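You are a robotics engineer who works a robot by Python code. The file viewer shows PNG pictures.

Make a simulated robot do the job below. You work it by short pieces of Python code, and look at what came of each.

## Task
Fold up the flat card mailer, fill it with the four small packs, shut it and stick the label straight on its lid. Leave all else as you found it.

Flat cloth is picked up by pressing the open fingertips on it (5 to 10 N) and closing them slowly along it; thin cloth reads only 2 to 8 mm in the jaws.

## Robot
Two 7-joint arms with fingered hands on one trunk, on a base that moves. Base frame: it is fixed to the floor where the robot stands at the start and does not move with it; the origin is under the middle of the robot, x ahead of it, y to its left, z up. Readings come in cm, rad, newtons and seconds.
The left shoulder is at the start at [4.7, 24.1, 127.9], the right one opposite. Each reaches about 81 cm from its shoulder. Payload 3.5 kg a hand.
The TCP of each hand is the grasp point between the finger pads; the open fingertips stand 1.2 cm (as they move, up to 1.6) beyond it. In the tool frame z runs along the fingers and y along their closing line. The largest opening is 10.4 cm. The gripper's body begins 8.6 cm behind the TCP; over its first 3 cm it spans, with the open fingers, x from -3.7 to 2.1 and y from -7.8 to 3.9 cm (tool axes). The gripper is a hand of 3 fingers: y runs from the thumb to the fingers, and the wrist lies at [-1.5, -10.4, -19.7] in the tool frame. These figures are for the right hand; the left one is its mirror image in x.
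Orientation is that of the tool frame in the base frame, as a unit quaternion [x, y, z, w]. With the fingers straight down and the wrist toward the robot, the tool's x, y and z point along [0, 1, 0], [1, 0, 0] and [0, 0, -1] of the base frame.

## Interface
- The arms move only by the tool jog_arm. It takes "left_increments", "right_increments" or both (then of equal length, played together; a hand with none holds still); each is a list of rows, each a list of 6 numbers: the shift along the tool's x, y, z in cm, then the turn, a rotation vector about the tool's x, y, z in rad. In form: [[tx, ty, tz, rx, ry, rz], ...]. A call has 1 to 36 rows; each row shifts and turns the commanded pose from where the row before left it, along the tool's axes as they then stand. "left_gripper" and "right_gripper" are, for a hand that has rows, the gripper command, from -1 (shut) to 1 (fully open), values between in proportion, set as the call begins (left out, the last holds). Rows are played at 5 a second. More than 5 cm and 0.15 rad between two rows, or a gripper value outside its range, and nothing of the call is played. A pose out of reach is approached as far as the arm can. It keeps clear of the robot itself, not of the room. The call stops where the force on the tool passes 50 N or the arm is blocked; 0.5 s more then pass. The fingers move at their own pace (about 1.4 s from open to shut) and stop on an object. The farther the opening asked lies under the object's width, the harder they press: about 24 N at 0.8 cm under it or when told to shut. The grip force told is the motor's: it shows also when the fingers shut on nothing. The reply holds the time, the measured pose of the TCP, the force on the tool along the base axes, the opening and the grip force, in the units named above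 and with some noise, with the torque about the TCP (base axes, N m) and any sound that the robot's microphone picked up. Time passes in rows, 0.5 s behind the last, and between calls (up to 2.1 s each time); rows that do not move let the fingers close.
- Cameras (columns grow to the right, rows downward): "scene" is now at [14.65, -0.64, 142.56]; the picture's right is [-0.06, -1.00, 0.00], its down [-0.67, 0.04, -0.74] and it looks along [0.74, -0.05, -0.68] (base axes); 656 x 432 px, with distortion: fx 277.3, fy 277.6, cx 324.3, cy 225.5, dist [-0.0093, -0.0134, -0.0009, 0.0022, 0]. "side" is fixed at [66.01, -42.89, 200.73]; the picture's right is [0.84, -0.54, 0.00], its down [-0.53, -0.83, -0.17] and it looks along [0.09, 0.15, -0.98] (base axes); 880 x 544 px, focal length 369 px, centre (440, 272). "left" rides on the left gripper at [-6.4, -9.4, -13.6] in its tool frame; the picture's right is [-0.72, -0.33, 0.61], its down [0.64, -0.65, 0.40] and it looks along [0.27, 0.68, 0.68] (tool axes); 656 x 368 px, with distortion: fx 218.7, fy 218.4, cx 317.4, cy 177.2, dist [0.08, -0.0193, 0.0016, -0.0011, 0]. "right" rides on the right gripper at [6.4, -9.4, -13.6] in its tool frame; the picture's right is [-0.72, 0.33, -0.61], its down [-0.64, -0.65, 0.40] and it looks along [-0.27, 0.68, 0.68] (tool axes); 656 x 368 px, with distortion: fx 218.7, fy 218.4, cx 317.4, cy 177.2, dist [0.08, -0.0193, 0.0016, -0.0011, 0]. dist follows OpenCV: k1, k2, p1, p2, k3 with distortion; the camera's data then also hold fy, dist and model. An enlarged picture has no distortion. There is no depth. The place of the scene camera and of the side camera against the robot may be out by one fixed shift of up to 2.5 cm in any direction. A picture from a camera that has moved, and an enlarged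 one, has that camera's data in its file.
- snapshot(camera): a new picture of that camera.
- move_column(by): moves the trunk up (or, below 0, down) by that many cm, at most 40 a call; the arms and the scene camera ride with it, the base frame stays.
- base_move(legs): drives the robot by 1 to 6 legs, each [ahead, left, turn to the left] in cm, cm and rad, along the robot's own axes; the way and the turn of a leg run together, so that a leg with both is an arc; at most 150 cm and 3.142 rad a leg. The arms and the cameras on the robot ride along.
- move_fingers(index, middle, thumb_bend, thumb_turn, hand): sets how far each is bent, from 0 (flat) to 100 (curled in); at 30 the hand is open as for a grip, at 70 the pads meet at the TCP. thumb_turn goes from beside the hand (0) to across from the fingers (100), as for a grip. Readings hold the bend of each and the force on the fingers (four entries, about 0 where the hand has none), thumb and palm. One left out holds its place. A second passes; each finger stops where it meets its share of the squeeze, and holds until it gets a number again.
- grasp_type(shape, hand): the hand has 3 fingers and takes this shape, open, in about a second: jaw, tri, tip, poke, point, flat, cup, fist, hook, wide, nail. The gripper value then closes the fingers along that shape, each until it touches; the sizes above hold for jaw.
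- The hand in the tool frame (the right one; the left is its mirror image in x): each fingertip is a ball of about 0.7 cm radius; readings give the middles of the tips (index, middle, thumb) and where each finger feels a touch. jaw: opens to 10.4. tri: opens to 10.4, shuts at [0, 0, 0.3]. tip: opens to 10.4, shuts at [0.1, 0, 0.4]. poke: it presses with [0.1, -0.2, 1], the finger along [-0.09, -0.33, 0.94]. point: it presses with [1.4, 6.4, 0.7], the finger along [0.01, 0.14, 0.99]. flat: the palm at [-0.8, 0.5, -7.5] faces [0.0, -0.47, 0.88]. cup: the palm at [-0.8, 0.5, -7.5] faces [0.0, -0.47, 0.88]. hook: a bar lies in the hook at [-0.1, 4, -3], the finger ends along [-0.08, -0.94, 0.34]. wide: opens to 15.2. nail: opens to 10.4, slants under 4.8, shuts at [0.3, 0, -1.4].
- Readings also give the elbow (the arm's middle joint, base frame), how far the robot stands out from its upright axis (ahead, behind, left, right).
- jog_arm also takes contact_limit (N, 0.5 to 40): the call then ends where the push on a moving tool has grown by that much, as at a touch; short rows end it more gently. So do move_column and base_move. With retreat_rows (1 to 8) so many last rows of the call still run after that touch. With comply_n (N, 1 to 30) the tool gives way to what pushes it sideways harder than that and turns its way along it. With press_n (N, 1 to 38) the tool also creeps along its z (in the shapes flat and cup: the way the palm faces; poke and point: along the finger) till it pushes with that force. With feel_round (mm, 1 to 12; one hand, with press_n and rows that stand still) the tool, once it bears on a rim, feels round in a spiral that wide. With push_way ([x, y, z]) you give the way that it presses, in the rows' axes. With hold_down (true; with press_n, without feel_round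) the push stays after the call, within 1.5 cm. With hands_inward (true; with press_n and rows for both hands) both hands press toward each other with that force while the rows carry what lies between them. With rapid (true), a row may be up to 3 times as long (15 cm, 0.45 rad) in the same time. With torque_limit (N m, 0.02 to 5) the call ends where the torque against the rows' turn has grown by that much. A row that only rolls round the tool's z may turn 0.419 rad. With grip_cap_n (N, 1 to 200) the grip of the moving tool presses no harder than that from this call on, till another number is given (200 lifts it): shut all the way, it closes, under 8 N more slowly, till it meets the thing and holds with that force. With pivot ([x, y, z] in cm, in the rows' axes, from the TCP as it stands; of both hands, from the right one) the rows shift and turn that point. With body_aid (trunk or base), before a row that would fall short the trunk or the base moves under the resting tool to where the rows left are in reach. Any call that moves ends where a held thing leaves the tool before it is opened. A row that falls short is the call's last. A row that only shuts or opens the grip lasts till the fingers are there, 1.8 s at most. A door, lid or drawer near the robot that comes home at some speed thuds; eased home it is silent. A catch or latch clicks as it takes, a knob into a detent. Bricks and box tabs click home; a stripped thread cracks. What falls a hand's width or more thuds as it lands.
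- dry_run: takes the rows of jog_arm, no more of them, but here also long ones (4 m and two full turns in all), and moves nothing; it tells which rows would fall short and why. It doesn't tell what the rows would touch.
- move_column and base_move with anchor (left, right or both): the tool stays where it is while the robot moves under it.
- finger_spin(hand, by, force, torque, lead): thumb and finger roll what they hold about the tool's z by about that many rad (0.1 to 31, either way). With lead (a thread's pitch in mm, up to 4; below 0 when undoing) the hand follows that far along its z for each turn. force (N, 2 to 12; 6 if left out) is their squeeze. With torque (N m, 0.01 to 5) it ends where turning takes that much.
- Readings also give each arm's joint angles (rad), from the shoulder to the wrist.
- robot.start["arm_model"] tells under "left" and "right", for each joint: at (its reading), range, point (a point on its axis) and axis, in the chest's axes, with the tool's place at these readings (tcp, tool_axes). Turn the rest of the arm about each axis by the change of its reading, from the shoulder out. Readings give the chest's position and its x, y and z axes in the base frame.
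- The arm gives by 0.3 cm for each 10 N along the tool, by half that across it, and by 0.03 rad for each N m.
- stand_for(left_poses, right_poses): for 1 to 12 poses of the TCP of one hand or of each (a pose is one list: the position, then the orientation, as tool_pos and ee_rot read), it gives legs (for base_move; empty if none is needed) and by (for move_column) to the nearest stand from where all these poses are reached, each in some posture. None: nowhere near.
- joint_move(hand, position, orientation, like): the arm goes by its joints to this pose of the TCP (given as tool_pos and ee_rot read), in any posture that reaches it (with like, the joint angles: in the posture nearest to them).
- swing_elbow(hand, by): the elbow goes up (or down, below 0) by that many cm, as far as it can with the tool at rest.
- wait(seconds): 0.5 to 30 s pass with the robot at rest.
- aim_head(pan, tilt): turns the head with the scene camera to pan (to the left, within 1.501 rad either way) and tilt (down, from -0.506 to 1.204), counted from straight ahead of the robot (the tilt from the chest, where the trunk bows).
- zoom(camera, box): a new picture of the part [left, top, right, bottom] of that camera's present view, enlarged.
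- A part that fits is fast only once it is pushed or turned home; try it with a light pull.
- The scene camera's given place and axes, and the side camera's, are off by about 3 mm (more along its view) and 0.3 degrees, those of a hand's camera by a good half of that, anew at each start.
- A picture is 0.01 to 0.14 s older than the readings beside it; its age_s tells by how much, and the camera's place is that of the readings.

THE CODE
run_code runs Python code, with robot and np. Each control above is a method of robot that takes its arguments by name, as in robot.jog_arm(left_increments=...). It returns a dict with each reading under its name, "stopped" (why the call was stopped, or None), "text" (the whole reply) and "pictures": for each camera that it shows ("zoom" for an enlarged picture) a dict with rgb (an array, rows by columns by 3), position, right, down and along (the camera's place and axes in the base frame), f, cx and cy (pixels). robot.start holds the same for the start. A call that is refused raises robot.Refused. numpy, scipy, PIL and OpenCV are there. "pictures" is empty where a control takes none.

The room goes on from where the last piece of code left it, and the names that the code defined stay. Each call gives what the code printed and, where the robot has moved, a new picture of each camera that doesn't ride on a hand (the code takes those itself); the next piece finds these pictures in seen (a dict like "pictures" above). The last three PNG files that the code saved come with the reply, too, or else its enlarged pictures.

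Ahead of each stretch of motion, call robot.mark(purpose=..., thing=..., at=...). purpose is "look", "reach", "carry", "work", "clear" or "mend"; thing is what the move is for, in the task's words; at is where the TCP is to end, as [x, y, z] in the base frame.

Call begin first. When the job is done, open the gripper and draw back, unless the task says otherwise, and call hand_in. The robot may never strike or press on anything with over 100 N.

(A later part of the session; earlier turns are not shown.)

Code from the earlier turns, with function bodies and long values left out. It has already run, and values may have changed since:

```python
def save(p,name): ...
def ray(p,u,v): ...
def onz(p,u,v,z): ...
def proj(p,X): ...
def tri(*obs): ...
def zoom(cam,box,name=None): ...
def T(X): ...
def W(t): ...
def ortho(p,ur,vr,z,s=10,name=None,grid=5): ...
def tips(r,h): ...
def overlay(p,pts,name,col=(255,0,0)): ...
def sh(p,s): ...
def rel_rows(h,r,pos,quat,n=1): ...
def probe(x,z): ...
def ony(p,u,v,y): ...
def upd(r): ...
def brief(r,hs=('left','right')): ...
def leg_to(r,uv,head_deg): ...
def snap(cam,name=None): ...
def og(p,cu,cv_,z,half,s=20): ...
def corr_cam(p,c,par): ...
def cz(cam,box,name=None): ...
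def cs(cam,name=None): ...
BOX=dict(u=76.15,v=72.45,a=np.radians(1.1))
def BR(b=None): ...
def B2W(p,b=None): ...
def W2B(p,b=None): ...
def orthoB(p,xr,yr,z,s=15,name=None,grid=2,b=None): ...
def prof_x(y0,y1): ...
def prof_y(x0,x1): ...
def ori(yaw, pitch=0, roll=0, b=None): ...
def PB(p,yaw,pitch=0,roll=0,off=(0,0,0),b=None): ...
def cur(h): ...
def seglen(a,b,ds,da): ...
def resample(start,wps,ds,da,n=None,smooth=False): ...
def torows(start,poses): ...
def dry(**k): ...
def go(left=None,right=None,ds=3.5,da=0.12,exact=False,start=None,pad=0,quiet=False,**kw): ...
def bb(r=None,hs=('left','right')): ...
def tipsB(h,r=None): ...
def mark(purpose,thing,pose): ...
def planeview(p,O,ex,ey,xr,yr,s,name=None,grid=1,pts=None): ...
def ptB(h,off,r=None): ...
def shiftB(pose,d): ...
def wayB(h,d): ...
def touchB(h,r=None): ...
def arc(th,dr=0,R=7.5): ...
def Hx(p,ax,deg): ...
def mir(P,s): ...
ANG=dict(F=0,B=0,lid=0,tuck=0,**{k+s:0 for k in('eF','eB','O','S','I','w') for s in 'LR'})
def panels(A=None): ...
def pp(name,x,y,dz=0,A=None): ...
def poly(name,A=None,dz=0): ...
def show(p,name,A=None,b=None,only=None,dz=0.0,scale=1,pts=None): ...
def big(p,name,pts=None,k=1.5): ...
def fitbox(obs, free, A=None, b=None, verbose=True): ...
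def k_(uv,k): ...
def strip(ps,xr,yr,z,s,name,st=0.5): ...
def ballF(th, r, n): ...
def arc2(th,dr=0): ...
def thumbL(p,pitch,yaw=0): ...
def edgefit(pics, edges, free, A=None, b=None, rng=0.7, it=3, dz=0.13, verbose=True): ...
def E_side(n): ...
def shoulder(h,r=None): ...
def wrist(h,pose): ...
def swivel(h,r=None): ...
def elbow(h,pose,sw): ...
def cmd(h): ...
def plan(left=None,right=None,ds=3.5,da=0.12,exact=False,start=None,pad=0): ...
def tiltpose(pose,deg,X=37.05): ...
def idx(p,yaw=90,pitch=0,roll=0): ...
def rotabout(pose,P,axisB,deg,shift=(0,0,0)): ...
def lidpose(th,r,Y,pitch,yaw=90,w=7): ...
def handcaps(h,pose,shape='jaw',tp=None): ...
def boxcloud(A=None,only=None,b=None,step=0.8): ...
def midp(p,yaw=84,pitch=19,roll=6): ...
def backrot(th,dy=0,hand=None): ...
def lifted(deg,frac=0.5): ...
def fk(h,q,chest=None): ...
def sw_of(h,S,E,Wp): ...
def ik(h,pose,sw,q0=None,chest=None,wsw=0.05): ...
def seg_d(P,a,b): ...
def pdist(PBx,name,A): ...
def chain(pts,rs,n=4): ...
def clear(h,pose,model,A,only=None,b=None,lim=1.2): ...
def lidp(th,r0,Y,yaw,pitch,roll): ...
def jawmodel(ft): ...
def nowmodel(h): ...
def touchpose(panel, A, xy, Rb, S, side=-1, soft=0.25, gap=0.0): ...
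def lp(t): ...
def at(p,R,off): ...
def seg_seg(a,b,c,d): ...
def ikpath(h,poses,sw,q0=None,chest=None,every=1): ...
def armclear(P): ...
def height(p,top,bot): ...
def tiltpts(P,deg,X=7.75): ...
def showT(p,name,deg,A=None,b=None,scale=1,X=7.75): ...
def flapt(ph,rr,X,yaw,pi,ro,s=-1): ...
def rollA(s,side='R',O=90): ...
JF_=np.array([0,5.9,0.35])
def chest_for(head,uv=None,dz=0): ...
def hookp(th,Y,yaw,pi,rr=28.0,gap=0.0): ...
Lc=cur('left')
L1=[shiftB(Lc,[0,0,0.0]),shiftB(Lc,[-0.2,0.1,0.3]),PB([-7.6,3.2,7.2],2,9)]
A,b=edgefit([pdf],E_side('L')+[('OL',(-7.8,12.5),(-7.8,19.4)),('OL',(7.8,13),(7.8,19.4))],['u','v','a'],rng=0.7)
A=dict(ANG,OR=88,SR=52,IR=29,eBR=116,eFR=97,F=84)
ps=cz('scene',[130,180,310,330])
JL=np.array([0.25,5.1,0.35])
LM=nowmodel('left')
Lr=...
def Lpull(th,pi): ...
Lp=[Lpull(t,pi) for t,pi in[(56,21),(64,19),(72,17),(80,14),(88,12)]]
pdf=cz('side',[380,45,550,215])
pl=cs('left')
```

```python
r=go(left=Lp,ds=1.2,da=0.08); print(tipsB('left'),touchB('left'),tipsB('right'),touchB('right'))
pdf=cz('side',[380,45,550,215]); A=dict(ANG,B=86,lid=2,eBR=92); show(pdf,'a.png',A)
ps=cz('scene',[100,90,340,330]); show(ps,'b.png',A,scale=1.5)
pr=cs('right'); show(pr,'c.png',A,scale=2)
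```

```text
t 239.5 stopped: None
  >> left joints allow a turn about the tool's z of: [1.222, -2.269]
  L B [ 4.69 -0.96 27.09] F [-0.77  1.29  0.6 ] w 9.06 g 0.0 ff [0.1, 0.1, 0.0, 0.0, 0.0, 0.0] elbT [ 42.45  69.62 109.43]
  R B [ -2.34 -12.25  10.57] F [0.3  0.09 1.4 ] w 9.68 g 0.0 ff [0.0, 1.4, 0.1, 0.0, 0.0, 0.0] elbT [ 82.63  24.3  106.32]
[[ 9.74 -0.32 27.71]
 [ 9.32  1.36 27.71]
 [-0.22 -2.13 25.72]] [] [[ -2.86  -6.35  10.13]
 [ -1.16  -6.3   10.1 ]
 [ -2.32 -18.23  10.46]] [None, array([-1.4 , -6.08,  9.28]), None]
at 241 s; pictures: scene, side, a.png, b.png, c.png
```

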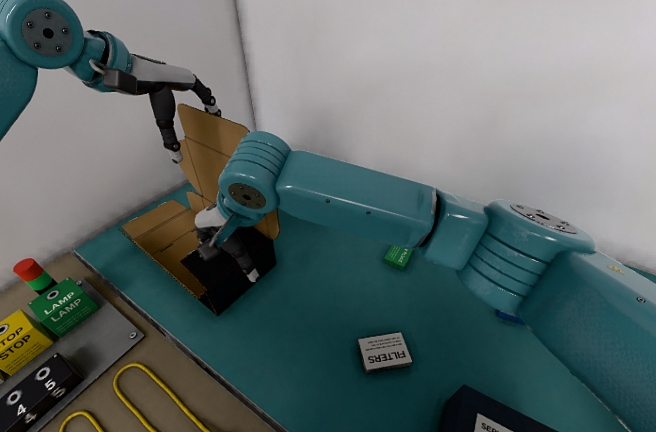

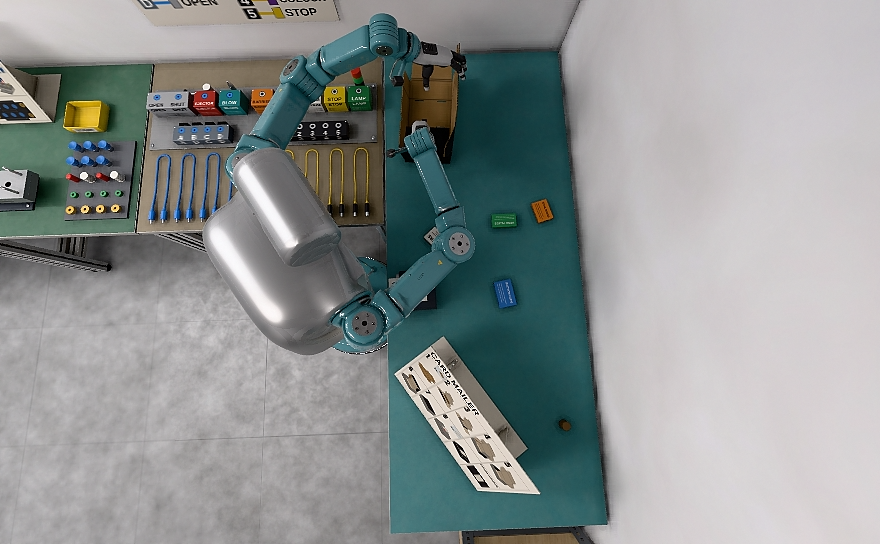

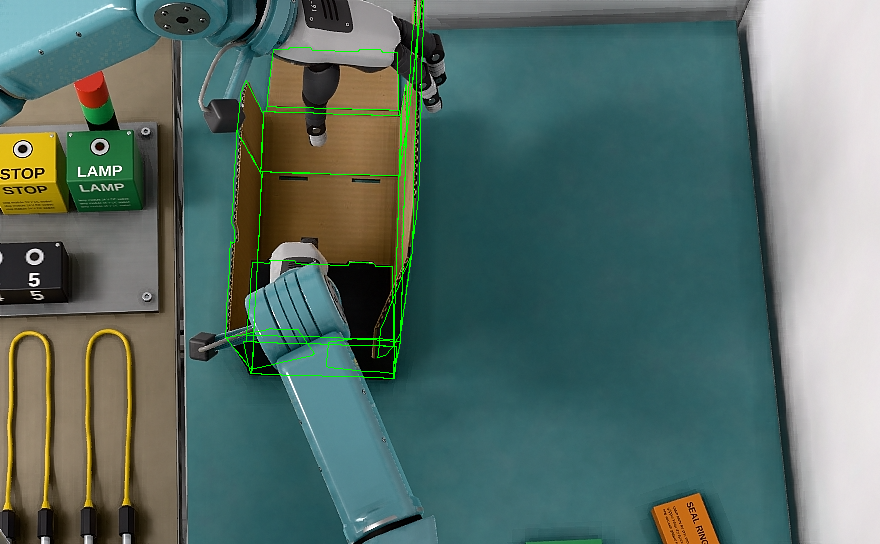

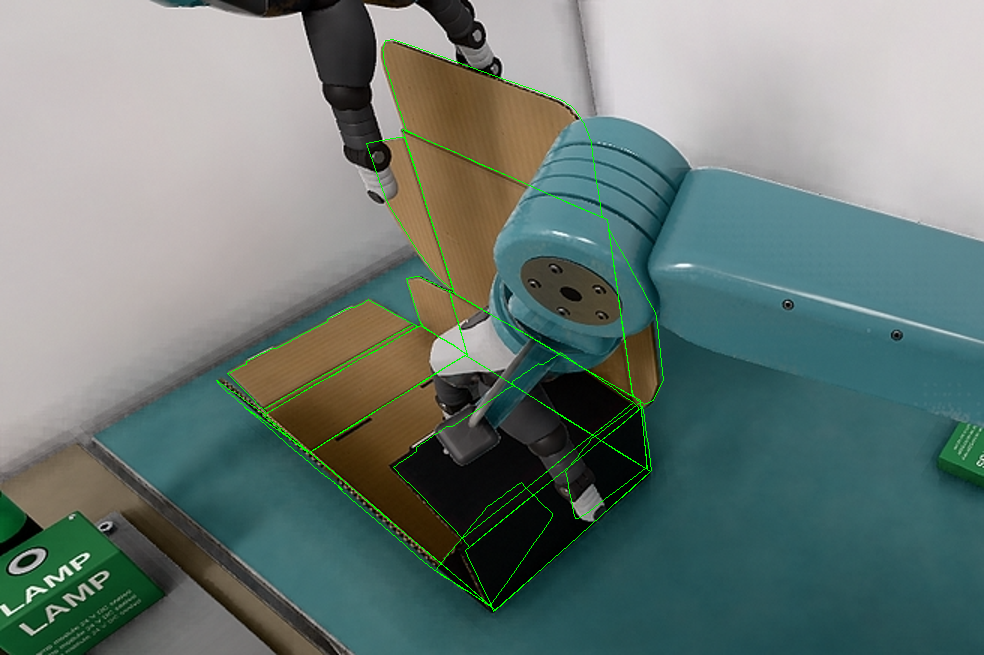

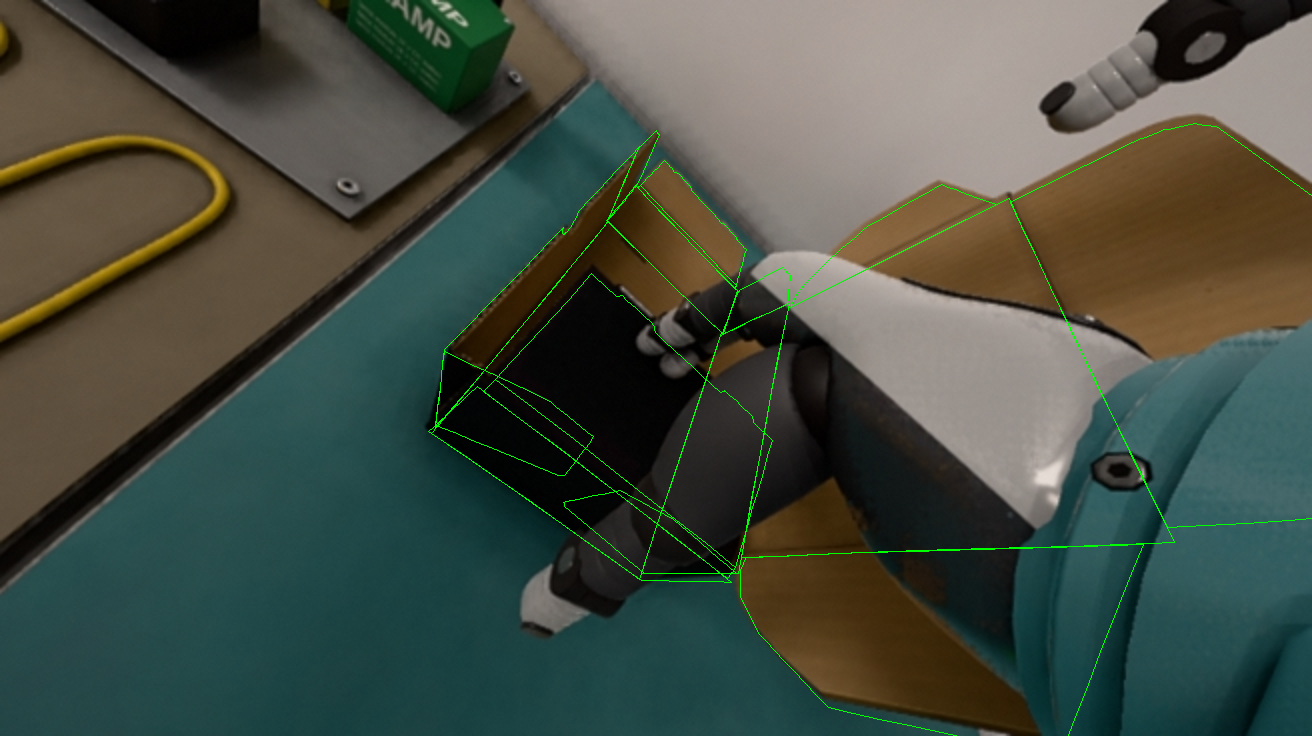

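```python
ANG.update(B=86,lid=2,eBR=92)
R2=[PB([-2.0,-5.95,8.9],90,1,off=JF_),PB([-2.0,-5.85,7.6],90,5,off=JF_)]
mark('work','mailer: roll the right inner wall down',R2[-1])
r=go(right=R2,ds=0.4,da=0.05,contact_limit=9); print(tipsB('right'),touchB('right'))
pdf=cz('side',[380,45,550,215])
A,b=edgefit([pdf],E_side('L')+[('OL',(-7.8,12.5),(-7.8,19.4)),('OL',(7.8,13),(7.8,19.4))],['u','v','a'],rng=0.7)
A=dict(ANG,SR=62,IR=38,F=80); show(pdf,'a.png',A,b)
ps=cz('scene',[130,180,310,330]); show(ps,'b.png',A,b,scale=1.5)
pl=cz('left',[200,60,560,368]); show(pl,'c.png',A,b,scale=1.5)
```

```text
t 243.0 stopped: None
  >> right joints allow a turn about the tool's z of: [1.396, -1.047]
  L B [ 4.68 -0.99 27.11] F [-0.75 -0.15  0.9 ] w 9.06 g 0.2 ff [0.2, 0.0, 0.0, 0.0, 0.1, 0.1] elbT [ 42.45  69.62 109.43]
  R B [ -1.9  -11.74   7.37] F [ 0.63 -0.9   2.5 ] w 9.67 g 0.1 ff [0.1, 2.6, 0.0, 0.1, 0.1, 0.0] elbT [ 82.98  22.27 103.01]
[[ -2.49  -5.84   7.6 ]
 [ -0.72  -5.76   7.49]
 [ -1.86 -17.7    6.77]] [None, array([-0.95, -5.48,  6.84]), None]
{'u': 75.86, 'v': 72.82, 'a': -2.08} n 13 med 0.02
at 244 s; pictures: scene, side, a.png, b.png, c.png
```

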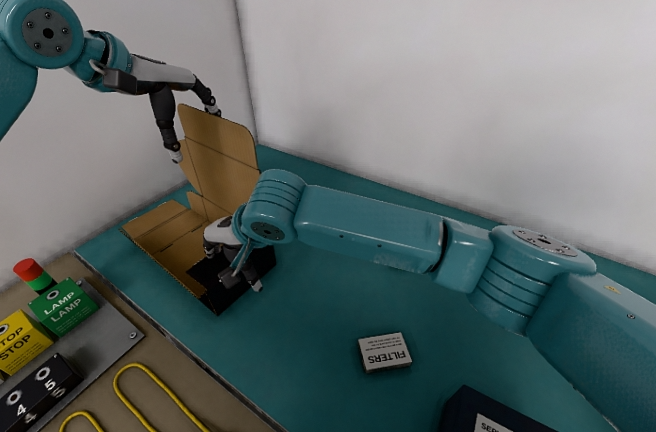

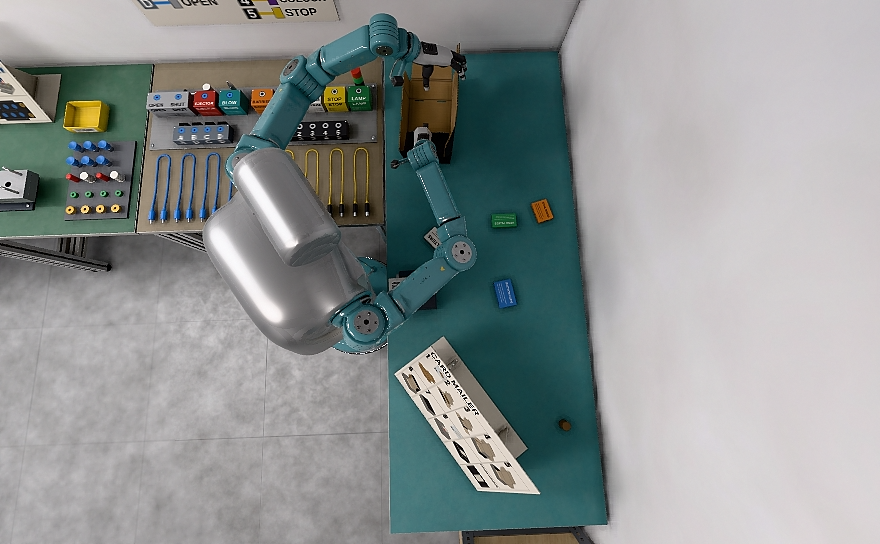

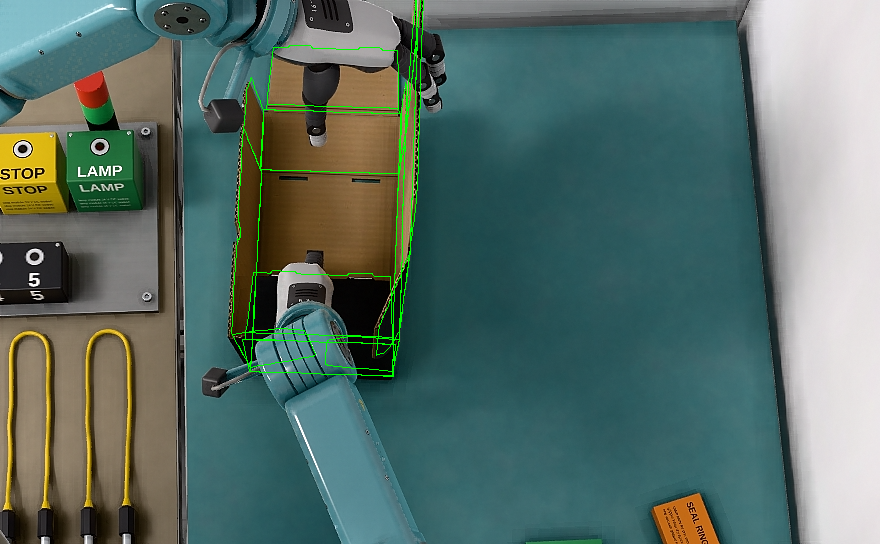

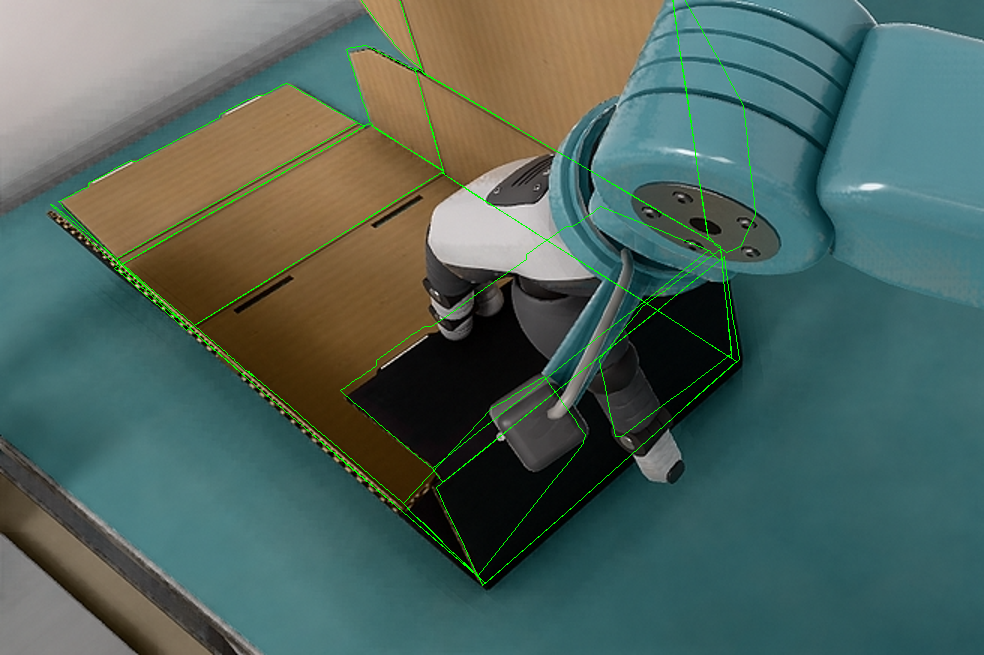

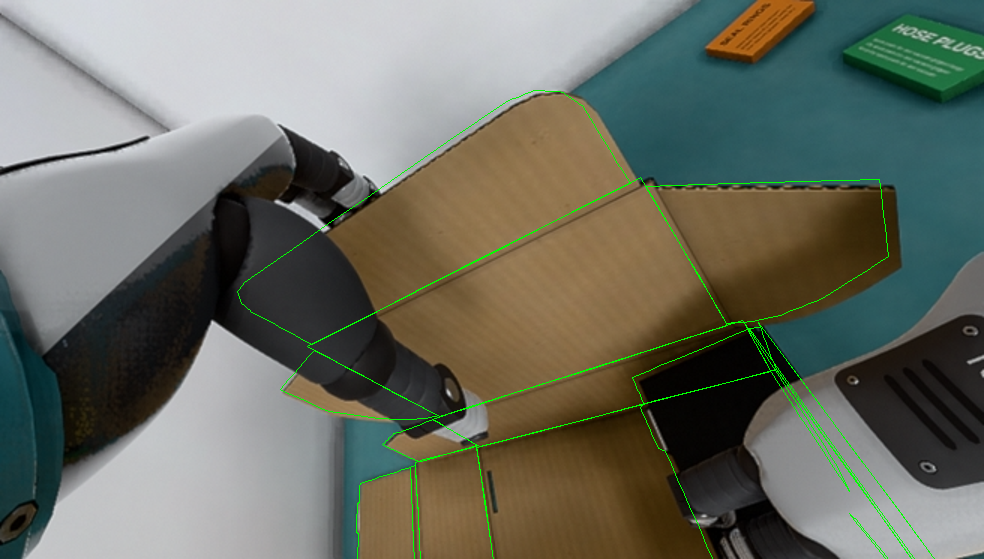

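```python
R3=[PB([-1.9,-11.65,6.7],90,5),PB([-1.9,-11.2,6.0],90,4),PB([-1.9,-10.45,5.1],90,3)]
rows=resample(cmd('right'),R3,0.3,0.05,n=11)
r=go(right=rows,exact=True,right_gripper=0.0,contact_limit=12); print(tipsB('right'),touchB('right'))
pdf=cz('side',[395,100,485,185]); A=dict(ANG,SR=62,IR=68,F=79); show(pdf,'a.png',A)
ps=cz('scene',[150,200,300,330]); show(ps,'b.png',A,scale=1.5)
pr=cz('right',[180,100,440,330]); show(pr,'c.png',A,scale=1.5)
```

```text
t 248.7 stopped: stopped in row 10 (right hand): the force on the tool changed by as much as was asked; the commanded pose now lies on the row's line, as far along as the tool got
  >> right joints allow a turn about the tool's z of: [1.222, -1.047]
  >> stopped in row 10 (right hand): the force on the tool changed by as much as was asked; the commanded pose now lies on the row's line, as far along as the tool got
  L B [ 4.67 -0.99 27.12] F [ 0.51 -0.38  0.  ] w 9.06 g 0.0 ff [0.3, 0.0, 0.0, 0.0, 0.1, 0.0] elbT [ 42.45  69.62 109.43]
  R B [ -1.85 -10.74   6.22] F [ 0.06 -0.44  1.1 ] w 4.65 g 1.5 ff [1.3, 1.2, 0.0, 0.0, 1.8, 0.0] elbT [ 82.35  23.15 102.55]
[[ -2.41  -7.81   5.98]
 [ -0.65  -7.55   6.08]
 [ -1.87 -13.94   5.67]] [array([-2.47, -8.17,  5.62]), array([-0.34, -7.64,  5.27]), array([ -1.87, -13.27,   5.8 ])]
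at 249 s; pictures: scene, side, a.png, b.png, c.png
```

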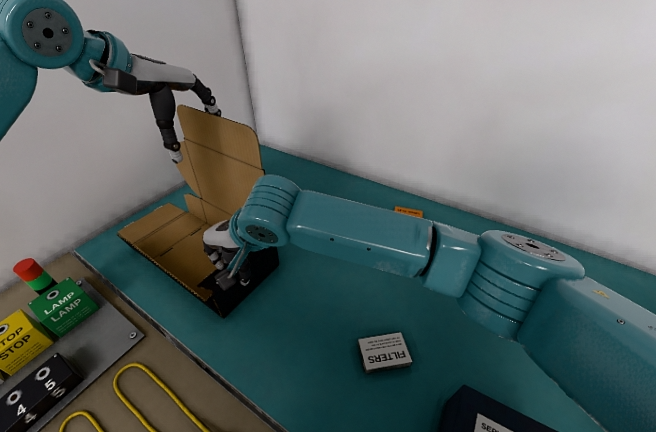

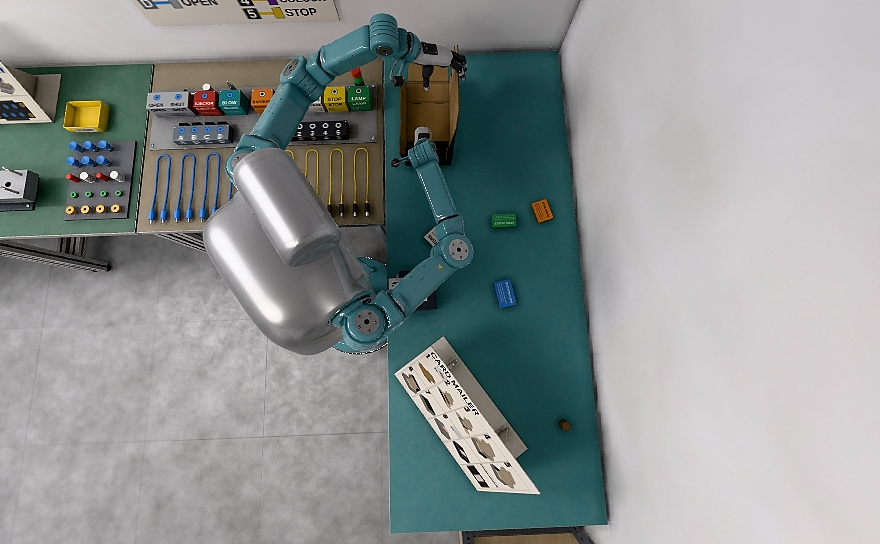

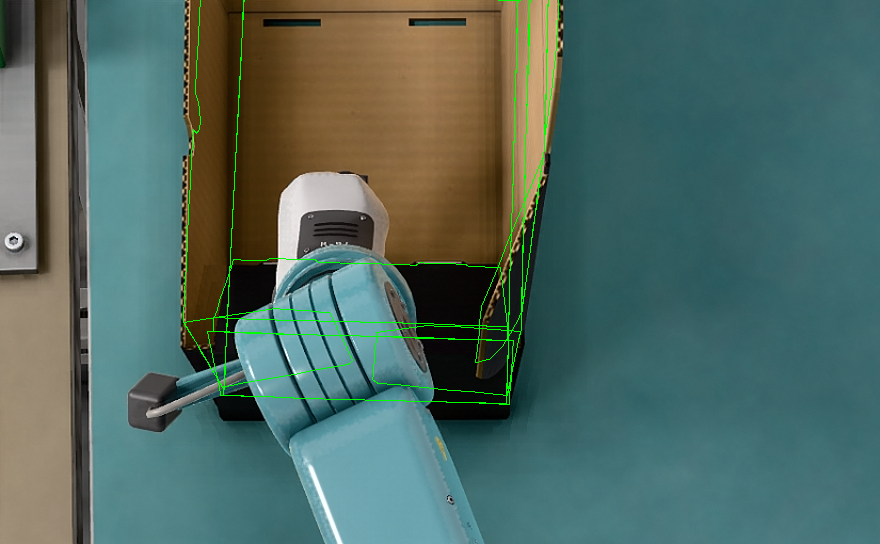

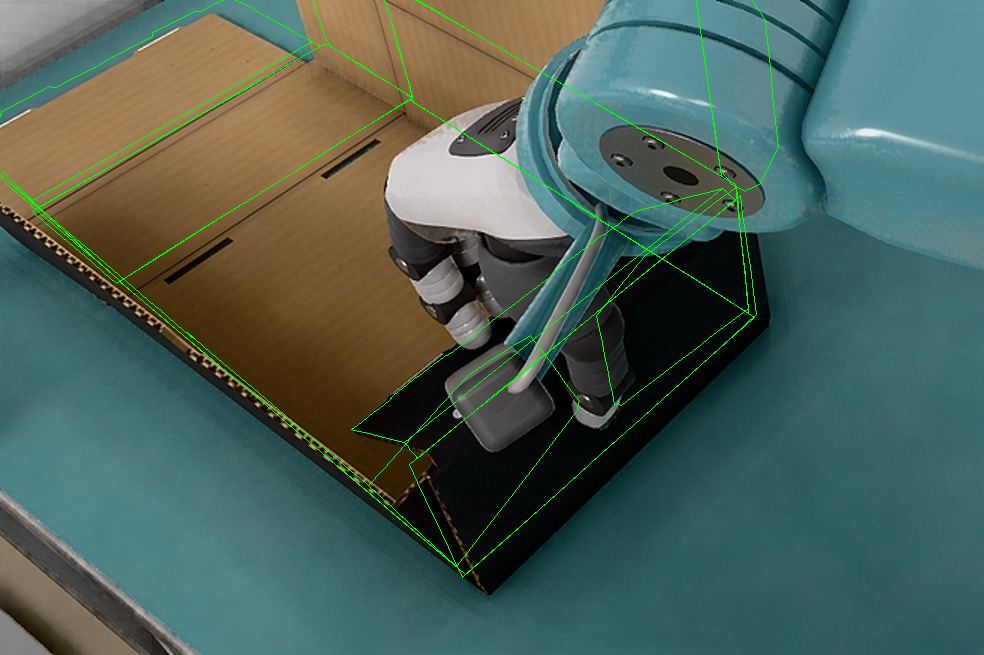

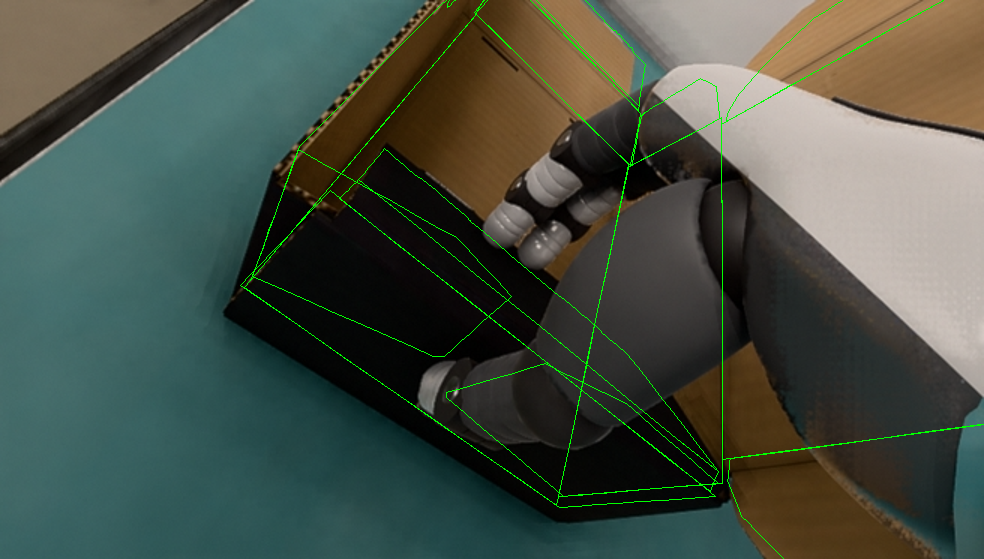

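```python
pdf=cz('side',[380,45,550,215]); pcf=cz('scene',[100,160,300,330])
EL_=E_side('L')+[('OL',(-7.8,12.5),(-7.8,19.4)),('OL',(7.8,13),(7.8,19.4))]
A,b=edgefit([pdf,pcf],EL_,['u','v','a'],b=dict(BOX,v=BOX['v']-1.1,u=BOX['u']-0.3,a=np.radians(-0.8)),rng=0.8)
A=dict(ANG,SR=48,IR=76,F=77); z=cz('side',[395,70,485,185]); show(z,'a.png',A,b)
z2=cz('scene',[185,260,255,325]); show(z2,'b.png',A,b,scale=1.5); z3=cz('right',[200,120,320,240],'c.png')
```

```text
{'u': 75.32, 'v': 71.71, 'a': -0.07} n 39 med 0.023
at 249 s; pictures: a.png, b.png, c.png
```

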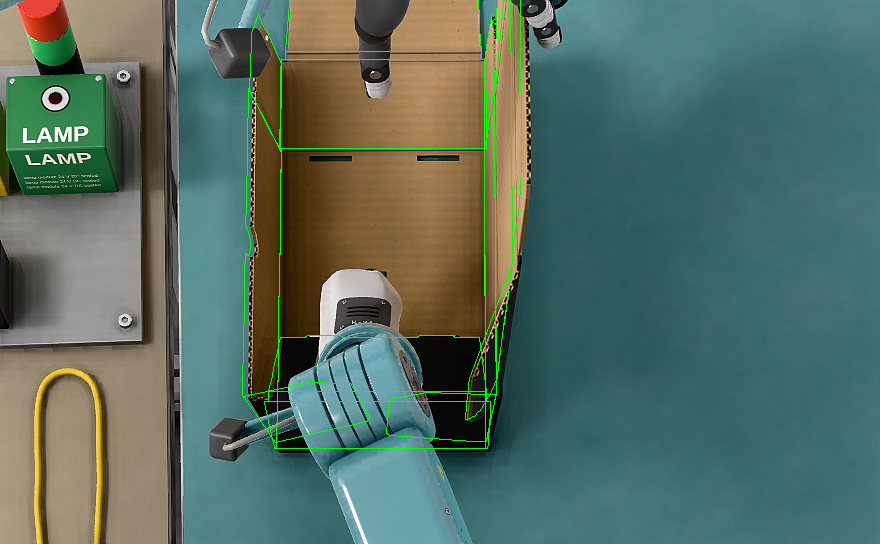

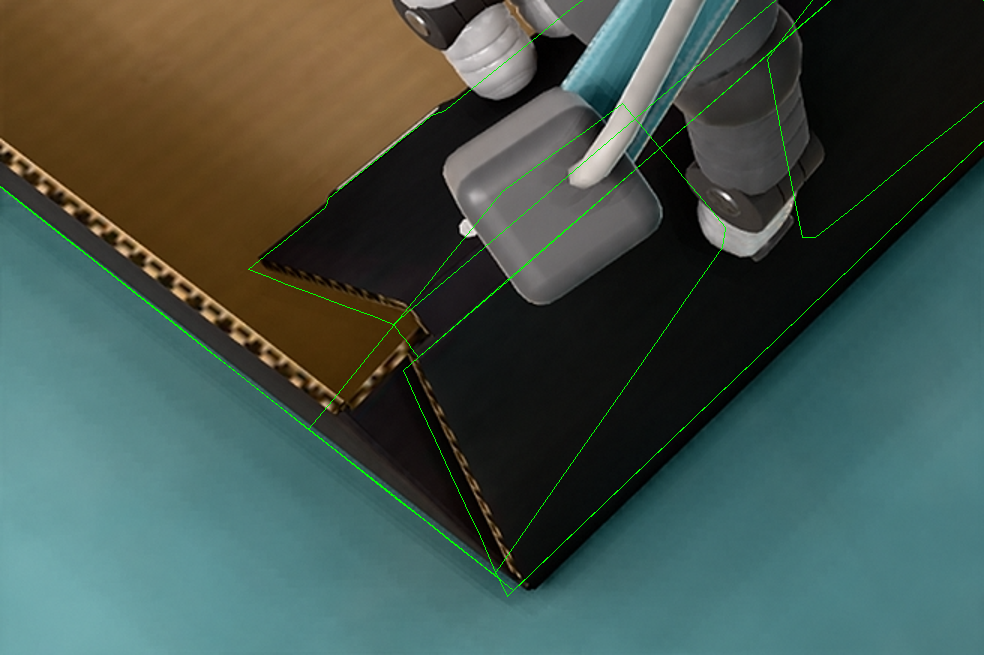

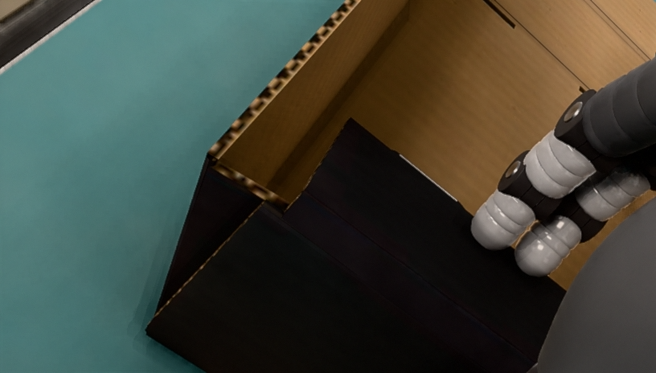

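```python
BOX.update(b); ANG.update(F=80,SR=50,IR=74)
print(tipsB('right'),touchB('right'),W2B(cmd('right')[0]))
c=W2B(cur('right')[0])
R4=[PB([c[0],c[1]-0.05,5.0],89,2),PB([c[0],c[1]-0.35,3.8],89,1)]
rows=resample(cmd('right'),R4,0.3,0.05,n=8)
r=go(right=rows,exact=True,right_gripper=-0.16,contact_limit=18); print(tipsB('right'),touchB('right'))
pdf=cz('side',[380,45,550,215]); pcf=cz('scene',[100,160,300,330])
A,b=edgefit([pdf,pcf],EL_,['u','v','a'],rng=0.8)
A=dict(ANG,SR=62,IR=82,F=82); z=cz('side',[395,70,485,185]); show(z,'a.png',A,b)
z2=cz('scene',[165,240,285,335]); show(z2,'b.png',A,b,scale=1.5); z3=cz('right',[190,110,370,290],'c.png')
```

```text
[[ -2.03  -6.88   5.98]
 [ -0.27  -6.67   6.08]
 [ -1.68 -13.02   5.67]] [array([-2.1 , -7.23,  5.62]), array([ 0.05, -6.77,  5.27]), array([ -1.66, -12.35,   5.8 ])] [-1.63 -9.96  6.21]
t 250.7 stopped: stopped in row 8 (right hand): the force on the tool changed by as much as was asked; the commanded pose now lies on the row's line, as far along as the tool got
  >> right joints allow a turn about the tool's z of: [1.222, -0.873]
  >> stopped in row 8 (right hand): the force on the tool changed by as much as was asked; the commanded pose now lies on the row's line, as far along as the tool got
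  L B [ 5.25 -0.3  27.14] F [ 0.44 -0.31 -0.3 ] w 9.06 g 0.0 ff [0.2, 0.0, 0.0, 0.0, 0.1, 0.1] elbT [ 42.39  69.59 109.79]
  R B [-1.54 -9.58  5.53] F [-0.57 -0.96  2.2 ] w 4.53 g 4.8 ff [3.9, 1.3, 0.1, 0.0, 4.1, 0.0] elbT [ 82.36  23.83 104.04]
[[ -2.16  -6.73   5.25]
 [ -0.39  -6.54   5.31]
 [ -1.53 -12.65   5.15]] [array([-2.06, -7.09,  4.83]), array([ 0.07, -6.62,  4.58]), array([ -1.55, -12.02,   5.2 ])]
{'u': 75.32, 'v': 71.97, 'a': -0.05} n 35 med 0.014
at 251 s; pictures: scene, side, a.png, b.png, c.png
```

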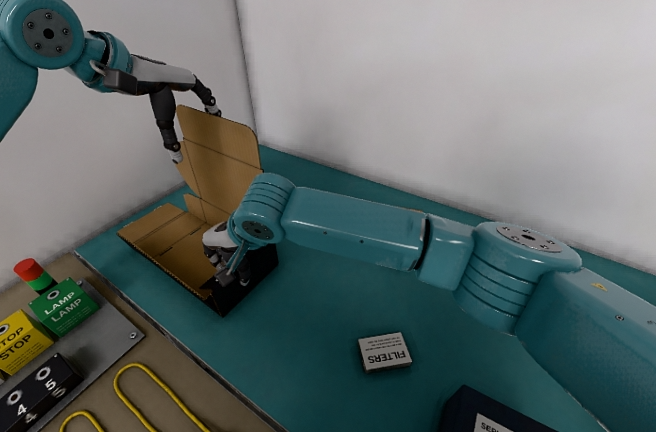

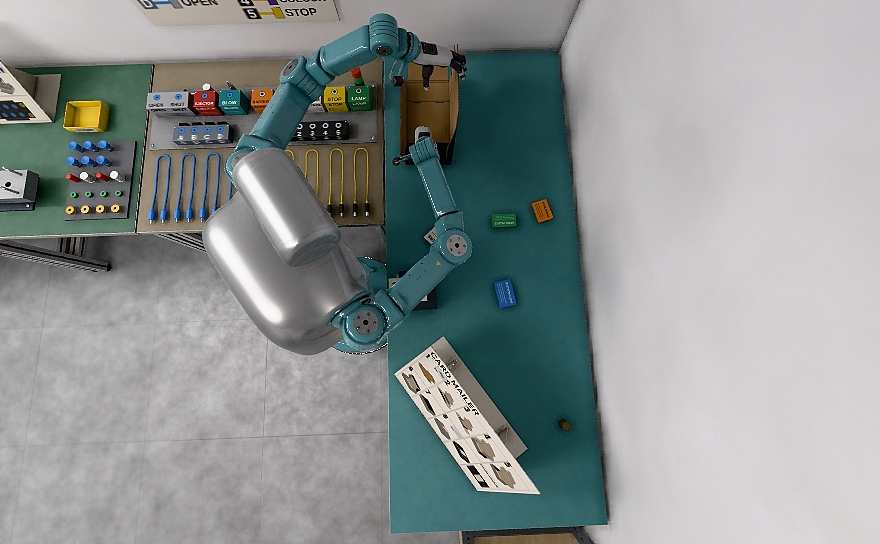

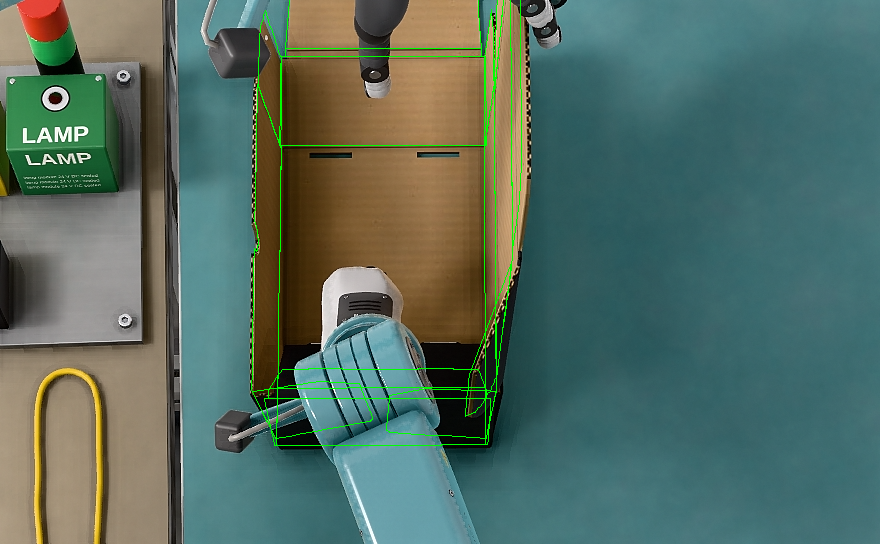

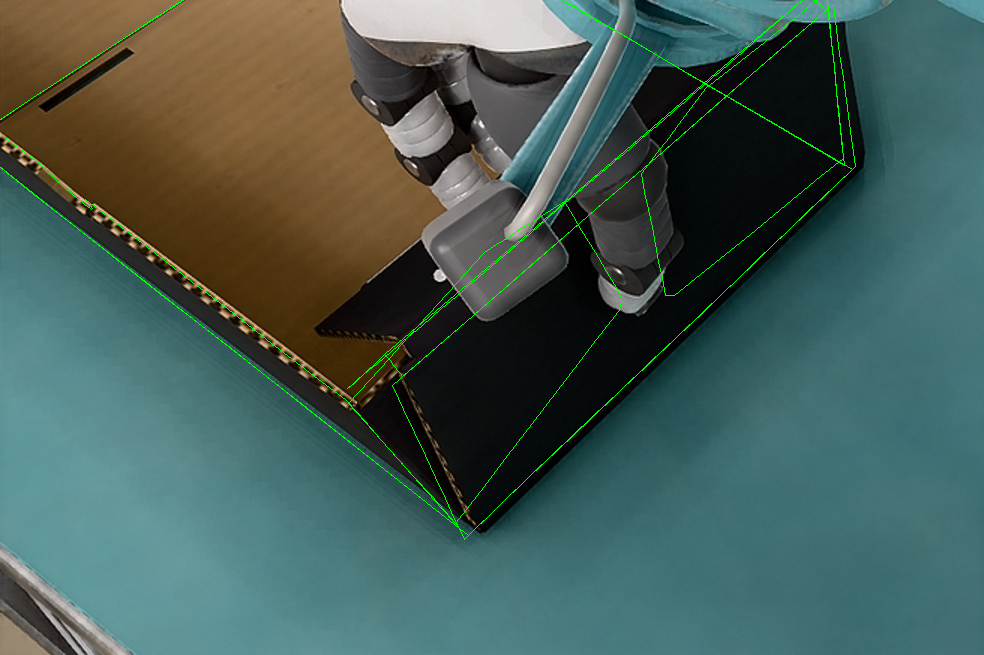

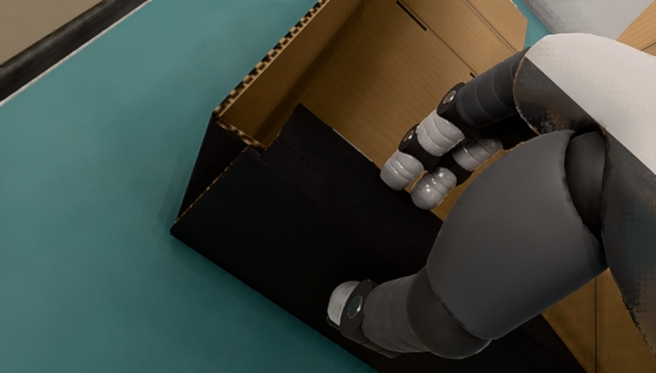

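```python
BOX.update(b); ANG.update(F=82)
c=W2B(cur('right')[0]); print(c,W2B(cmd('right')[0]))
R5=[PB([c[0],c[1]-0.35,4.8],89,1),PB([c[0],-10.85,3.7],89.5,0.5),PB([c[0],-11.6,2.9],90,0),PB([c[0],-11.75,2.75],90,0)]
rows=resample(cmd('right'),R5,0.3,0.05,n=16)
r=go(right=rows,exact=True,pad=2,right_gripper=-1,grip_cap_n=14,contact_limit=35); print(tipsB('right'),touchB('right'))
pdf=cz('side',[380,45,550,215]); pcf=cz('scene',[100,160,300,330])
A,b=edgefit([pdf,pcf],EL_,['u','v','a'],rng=0.8)
A=dict(ANG,SR=90,IR=90,F=88); z=cz('side',[395,70,485,185]); show(z,'a.png',A,b)
z2=cz('scene',[165,240,285,335]); show(z2,'b.png',A,b,scale=1.5); z3=cz('left',[330,200,560,368],'c.png')
```

```text
[-1.54 -9.85  5.53] [ -1.55 -10.06   5.43]
t 254.5 stopped: None
  >> right joints allow a turn about the tool's z of: [1.222, -0.873]
  L B [ 5.19 -0.49 27.26] F [ 1.08 -0.02 -1.4 ] w 9.06 g 0.2 ff [0.2, 0.0, 0.0, 0.1, 0.0, 0.1] elbT [ 42.28  69.47 109.54]
  R B [ -1.5  -10.74   4.79] F [ 3.78 12.21 34.1 ] w 4.63 g 5.0 ff [18.4, 13.6, 0.0, 0.0, 0.1, 0.1] elbT [ 83.16  22.92 104.83]
[[ -2.1   -7.42   4.65]
 [ -0.42  -7.28   4.62]
 [ -1.47 -13.24   4.31]] [array([-2.13, -7.52,  4.13]), array([-0.21, -7.21,  3.84]), None]
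{'u': 75.53, 'v': 71.95, 'a': 0.48} n 35 med 0.013
at 255 s; pictures: scene, side, a.png, b.png, c.png
```

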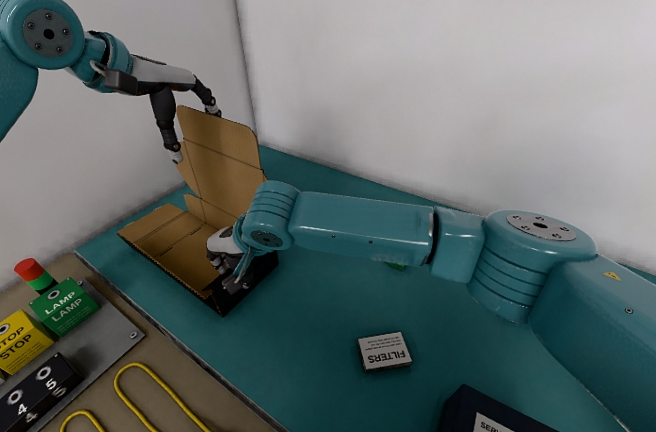

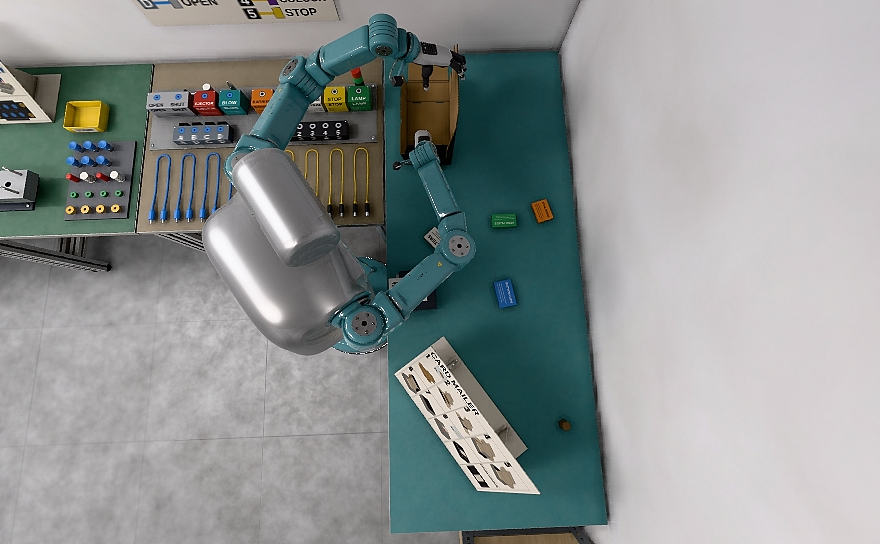

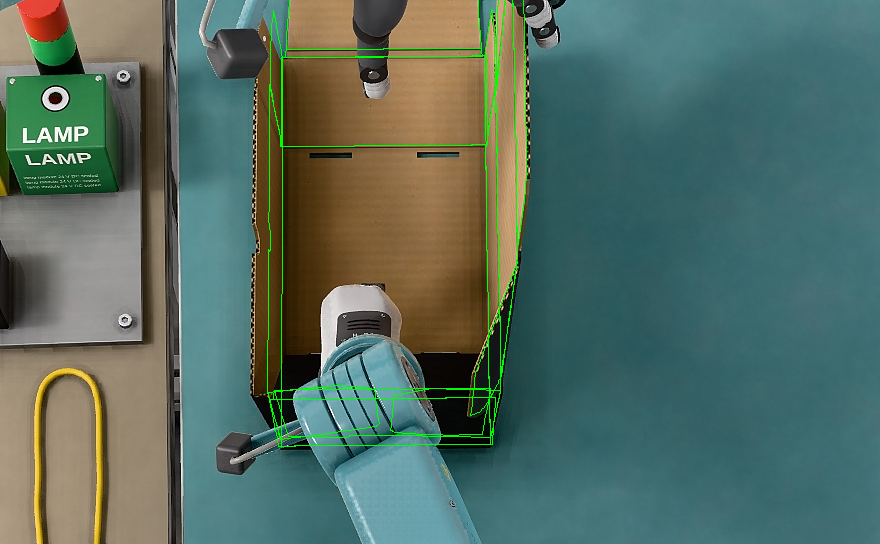

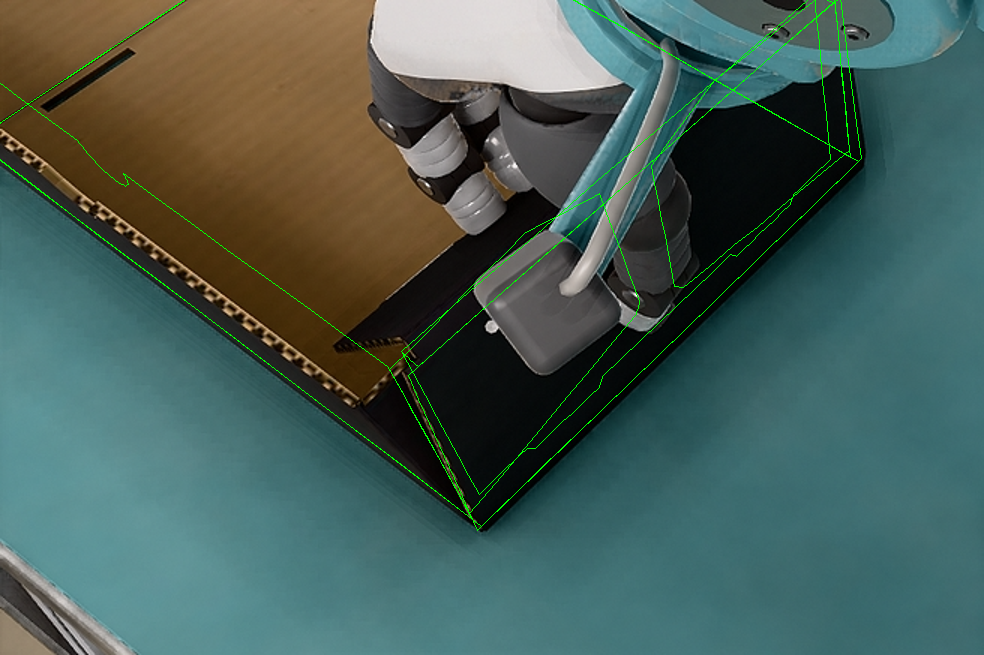

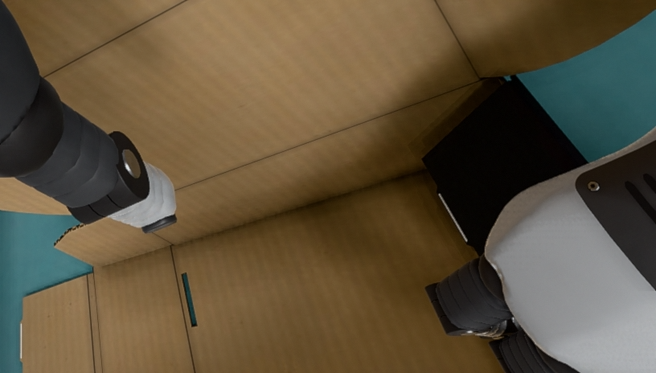

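```python
BOX.update(b); ANG.update(F=81,SR=47,IR=90)
E_T=[('tuck',(37.05,-8),(37.05,8)),('tuck',(30.5,10.5),(35,10.5)),('tuck',(30.5,-10.5),(35,-10.5)),('wL',(21.8,17.6),(27.15,17.6))]
p0_=cz('scene',[140,80,300,260]); A,_=edgefit([p0_],E_T,['B'],rng=1.0)
Lc=cmd('left'); Lt1=shiftB(Lc,[2.2,0,0.2])
mark('clear','mailer: lid',Lt1)
r=go(left=[Lt1],ds=0.55,pad=1); print(tipsB('left'),touchB('left'))
p1_=cz('scene',[140,80,300,260]); A,_=edgefit([p1_],E_T,['B'],rng=1.5)
show(p0_,'a.png'); show(p1_,'b.png'); z=cz('side',[395,20,505,185]); show(z,'c.png')
```

```text
{'B': 84.91} n 5 med 0.025
t 256.4 stopped: None
  >> left joints allow a turn about the tool's z of: [1.047, -1.92]
  L B [ 7.38 -0.5  27.4 ] F [ 0.72 -0.02  0.  ] w 9.06 g 0.1 ff [0.1, 0.1, 0.0, 0.0, 0.0, 0.0] elbT [ 44.65  68.53 110.31]
  R B [ -1.82 -10.72   4.78] F [ 3.32 11.57 33.  ] w 4.63 g 4.9 ff [18.2, 13.5, 0.1, 0.0, 0.1, 0.0] elbT [ 83.16  22.92 104.83]
[[12.45 -0.07 28.03]
 [12.1   1.62 28.03]
 [ 2.43 -1.47 26.02]] []
numpy/_core/fromnumeric.py:3860: RuntimeWarning: Mean of empty slice.
  return _methods._mean(a, axis=axis, dtype=dtype,
numpy/_core/_methods.py:144: RuntimeWarning: invalid value encountered in scalar divide
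  ret = ret.dtype.type(ret / rcount)
{'B': 86.0} n 0 med nan
at 256 s; pictures: scene, side, a.png, b.png, c.png
```

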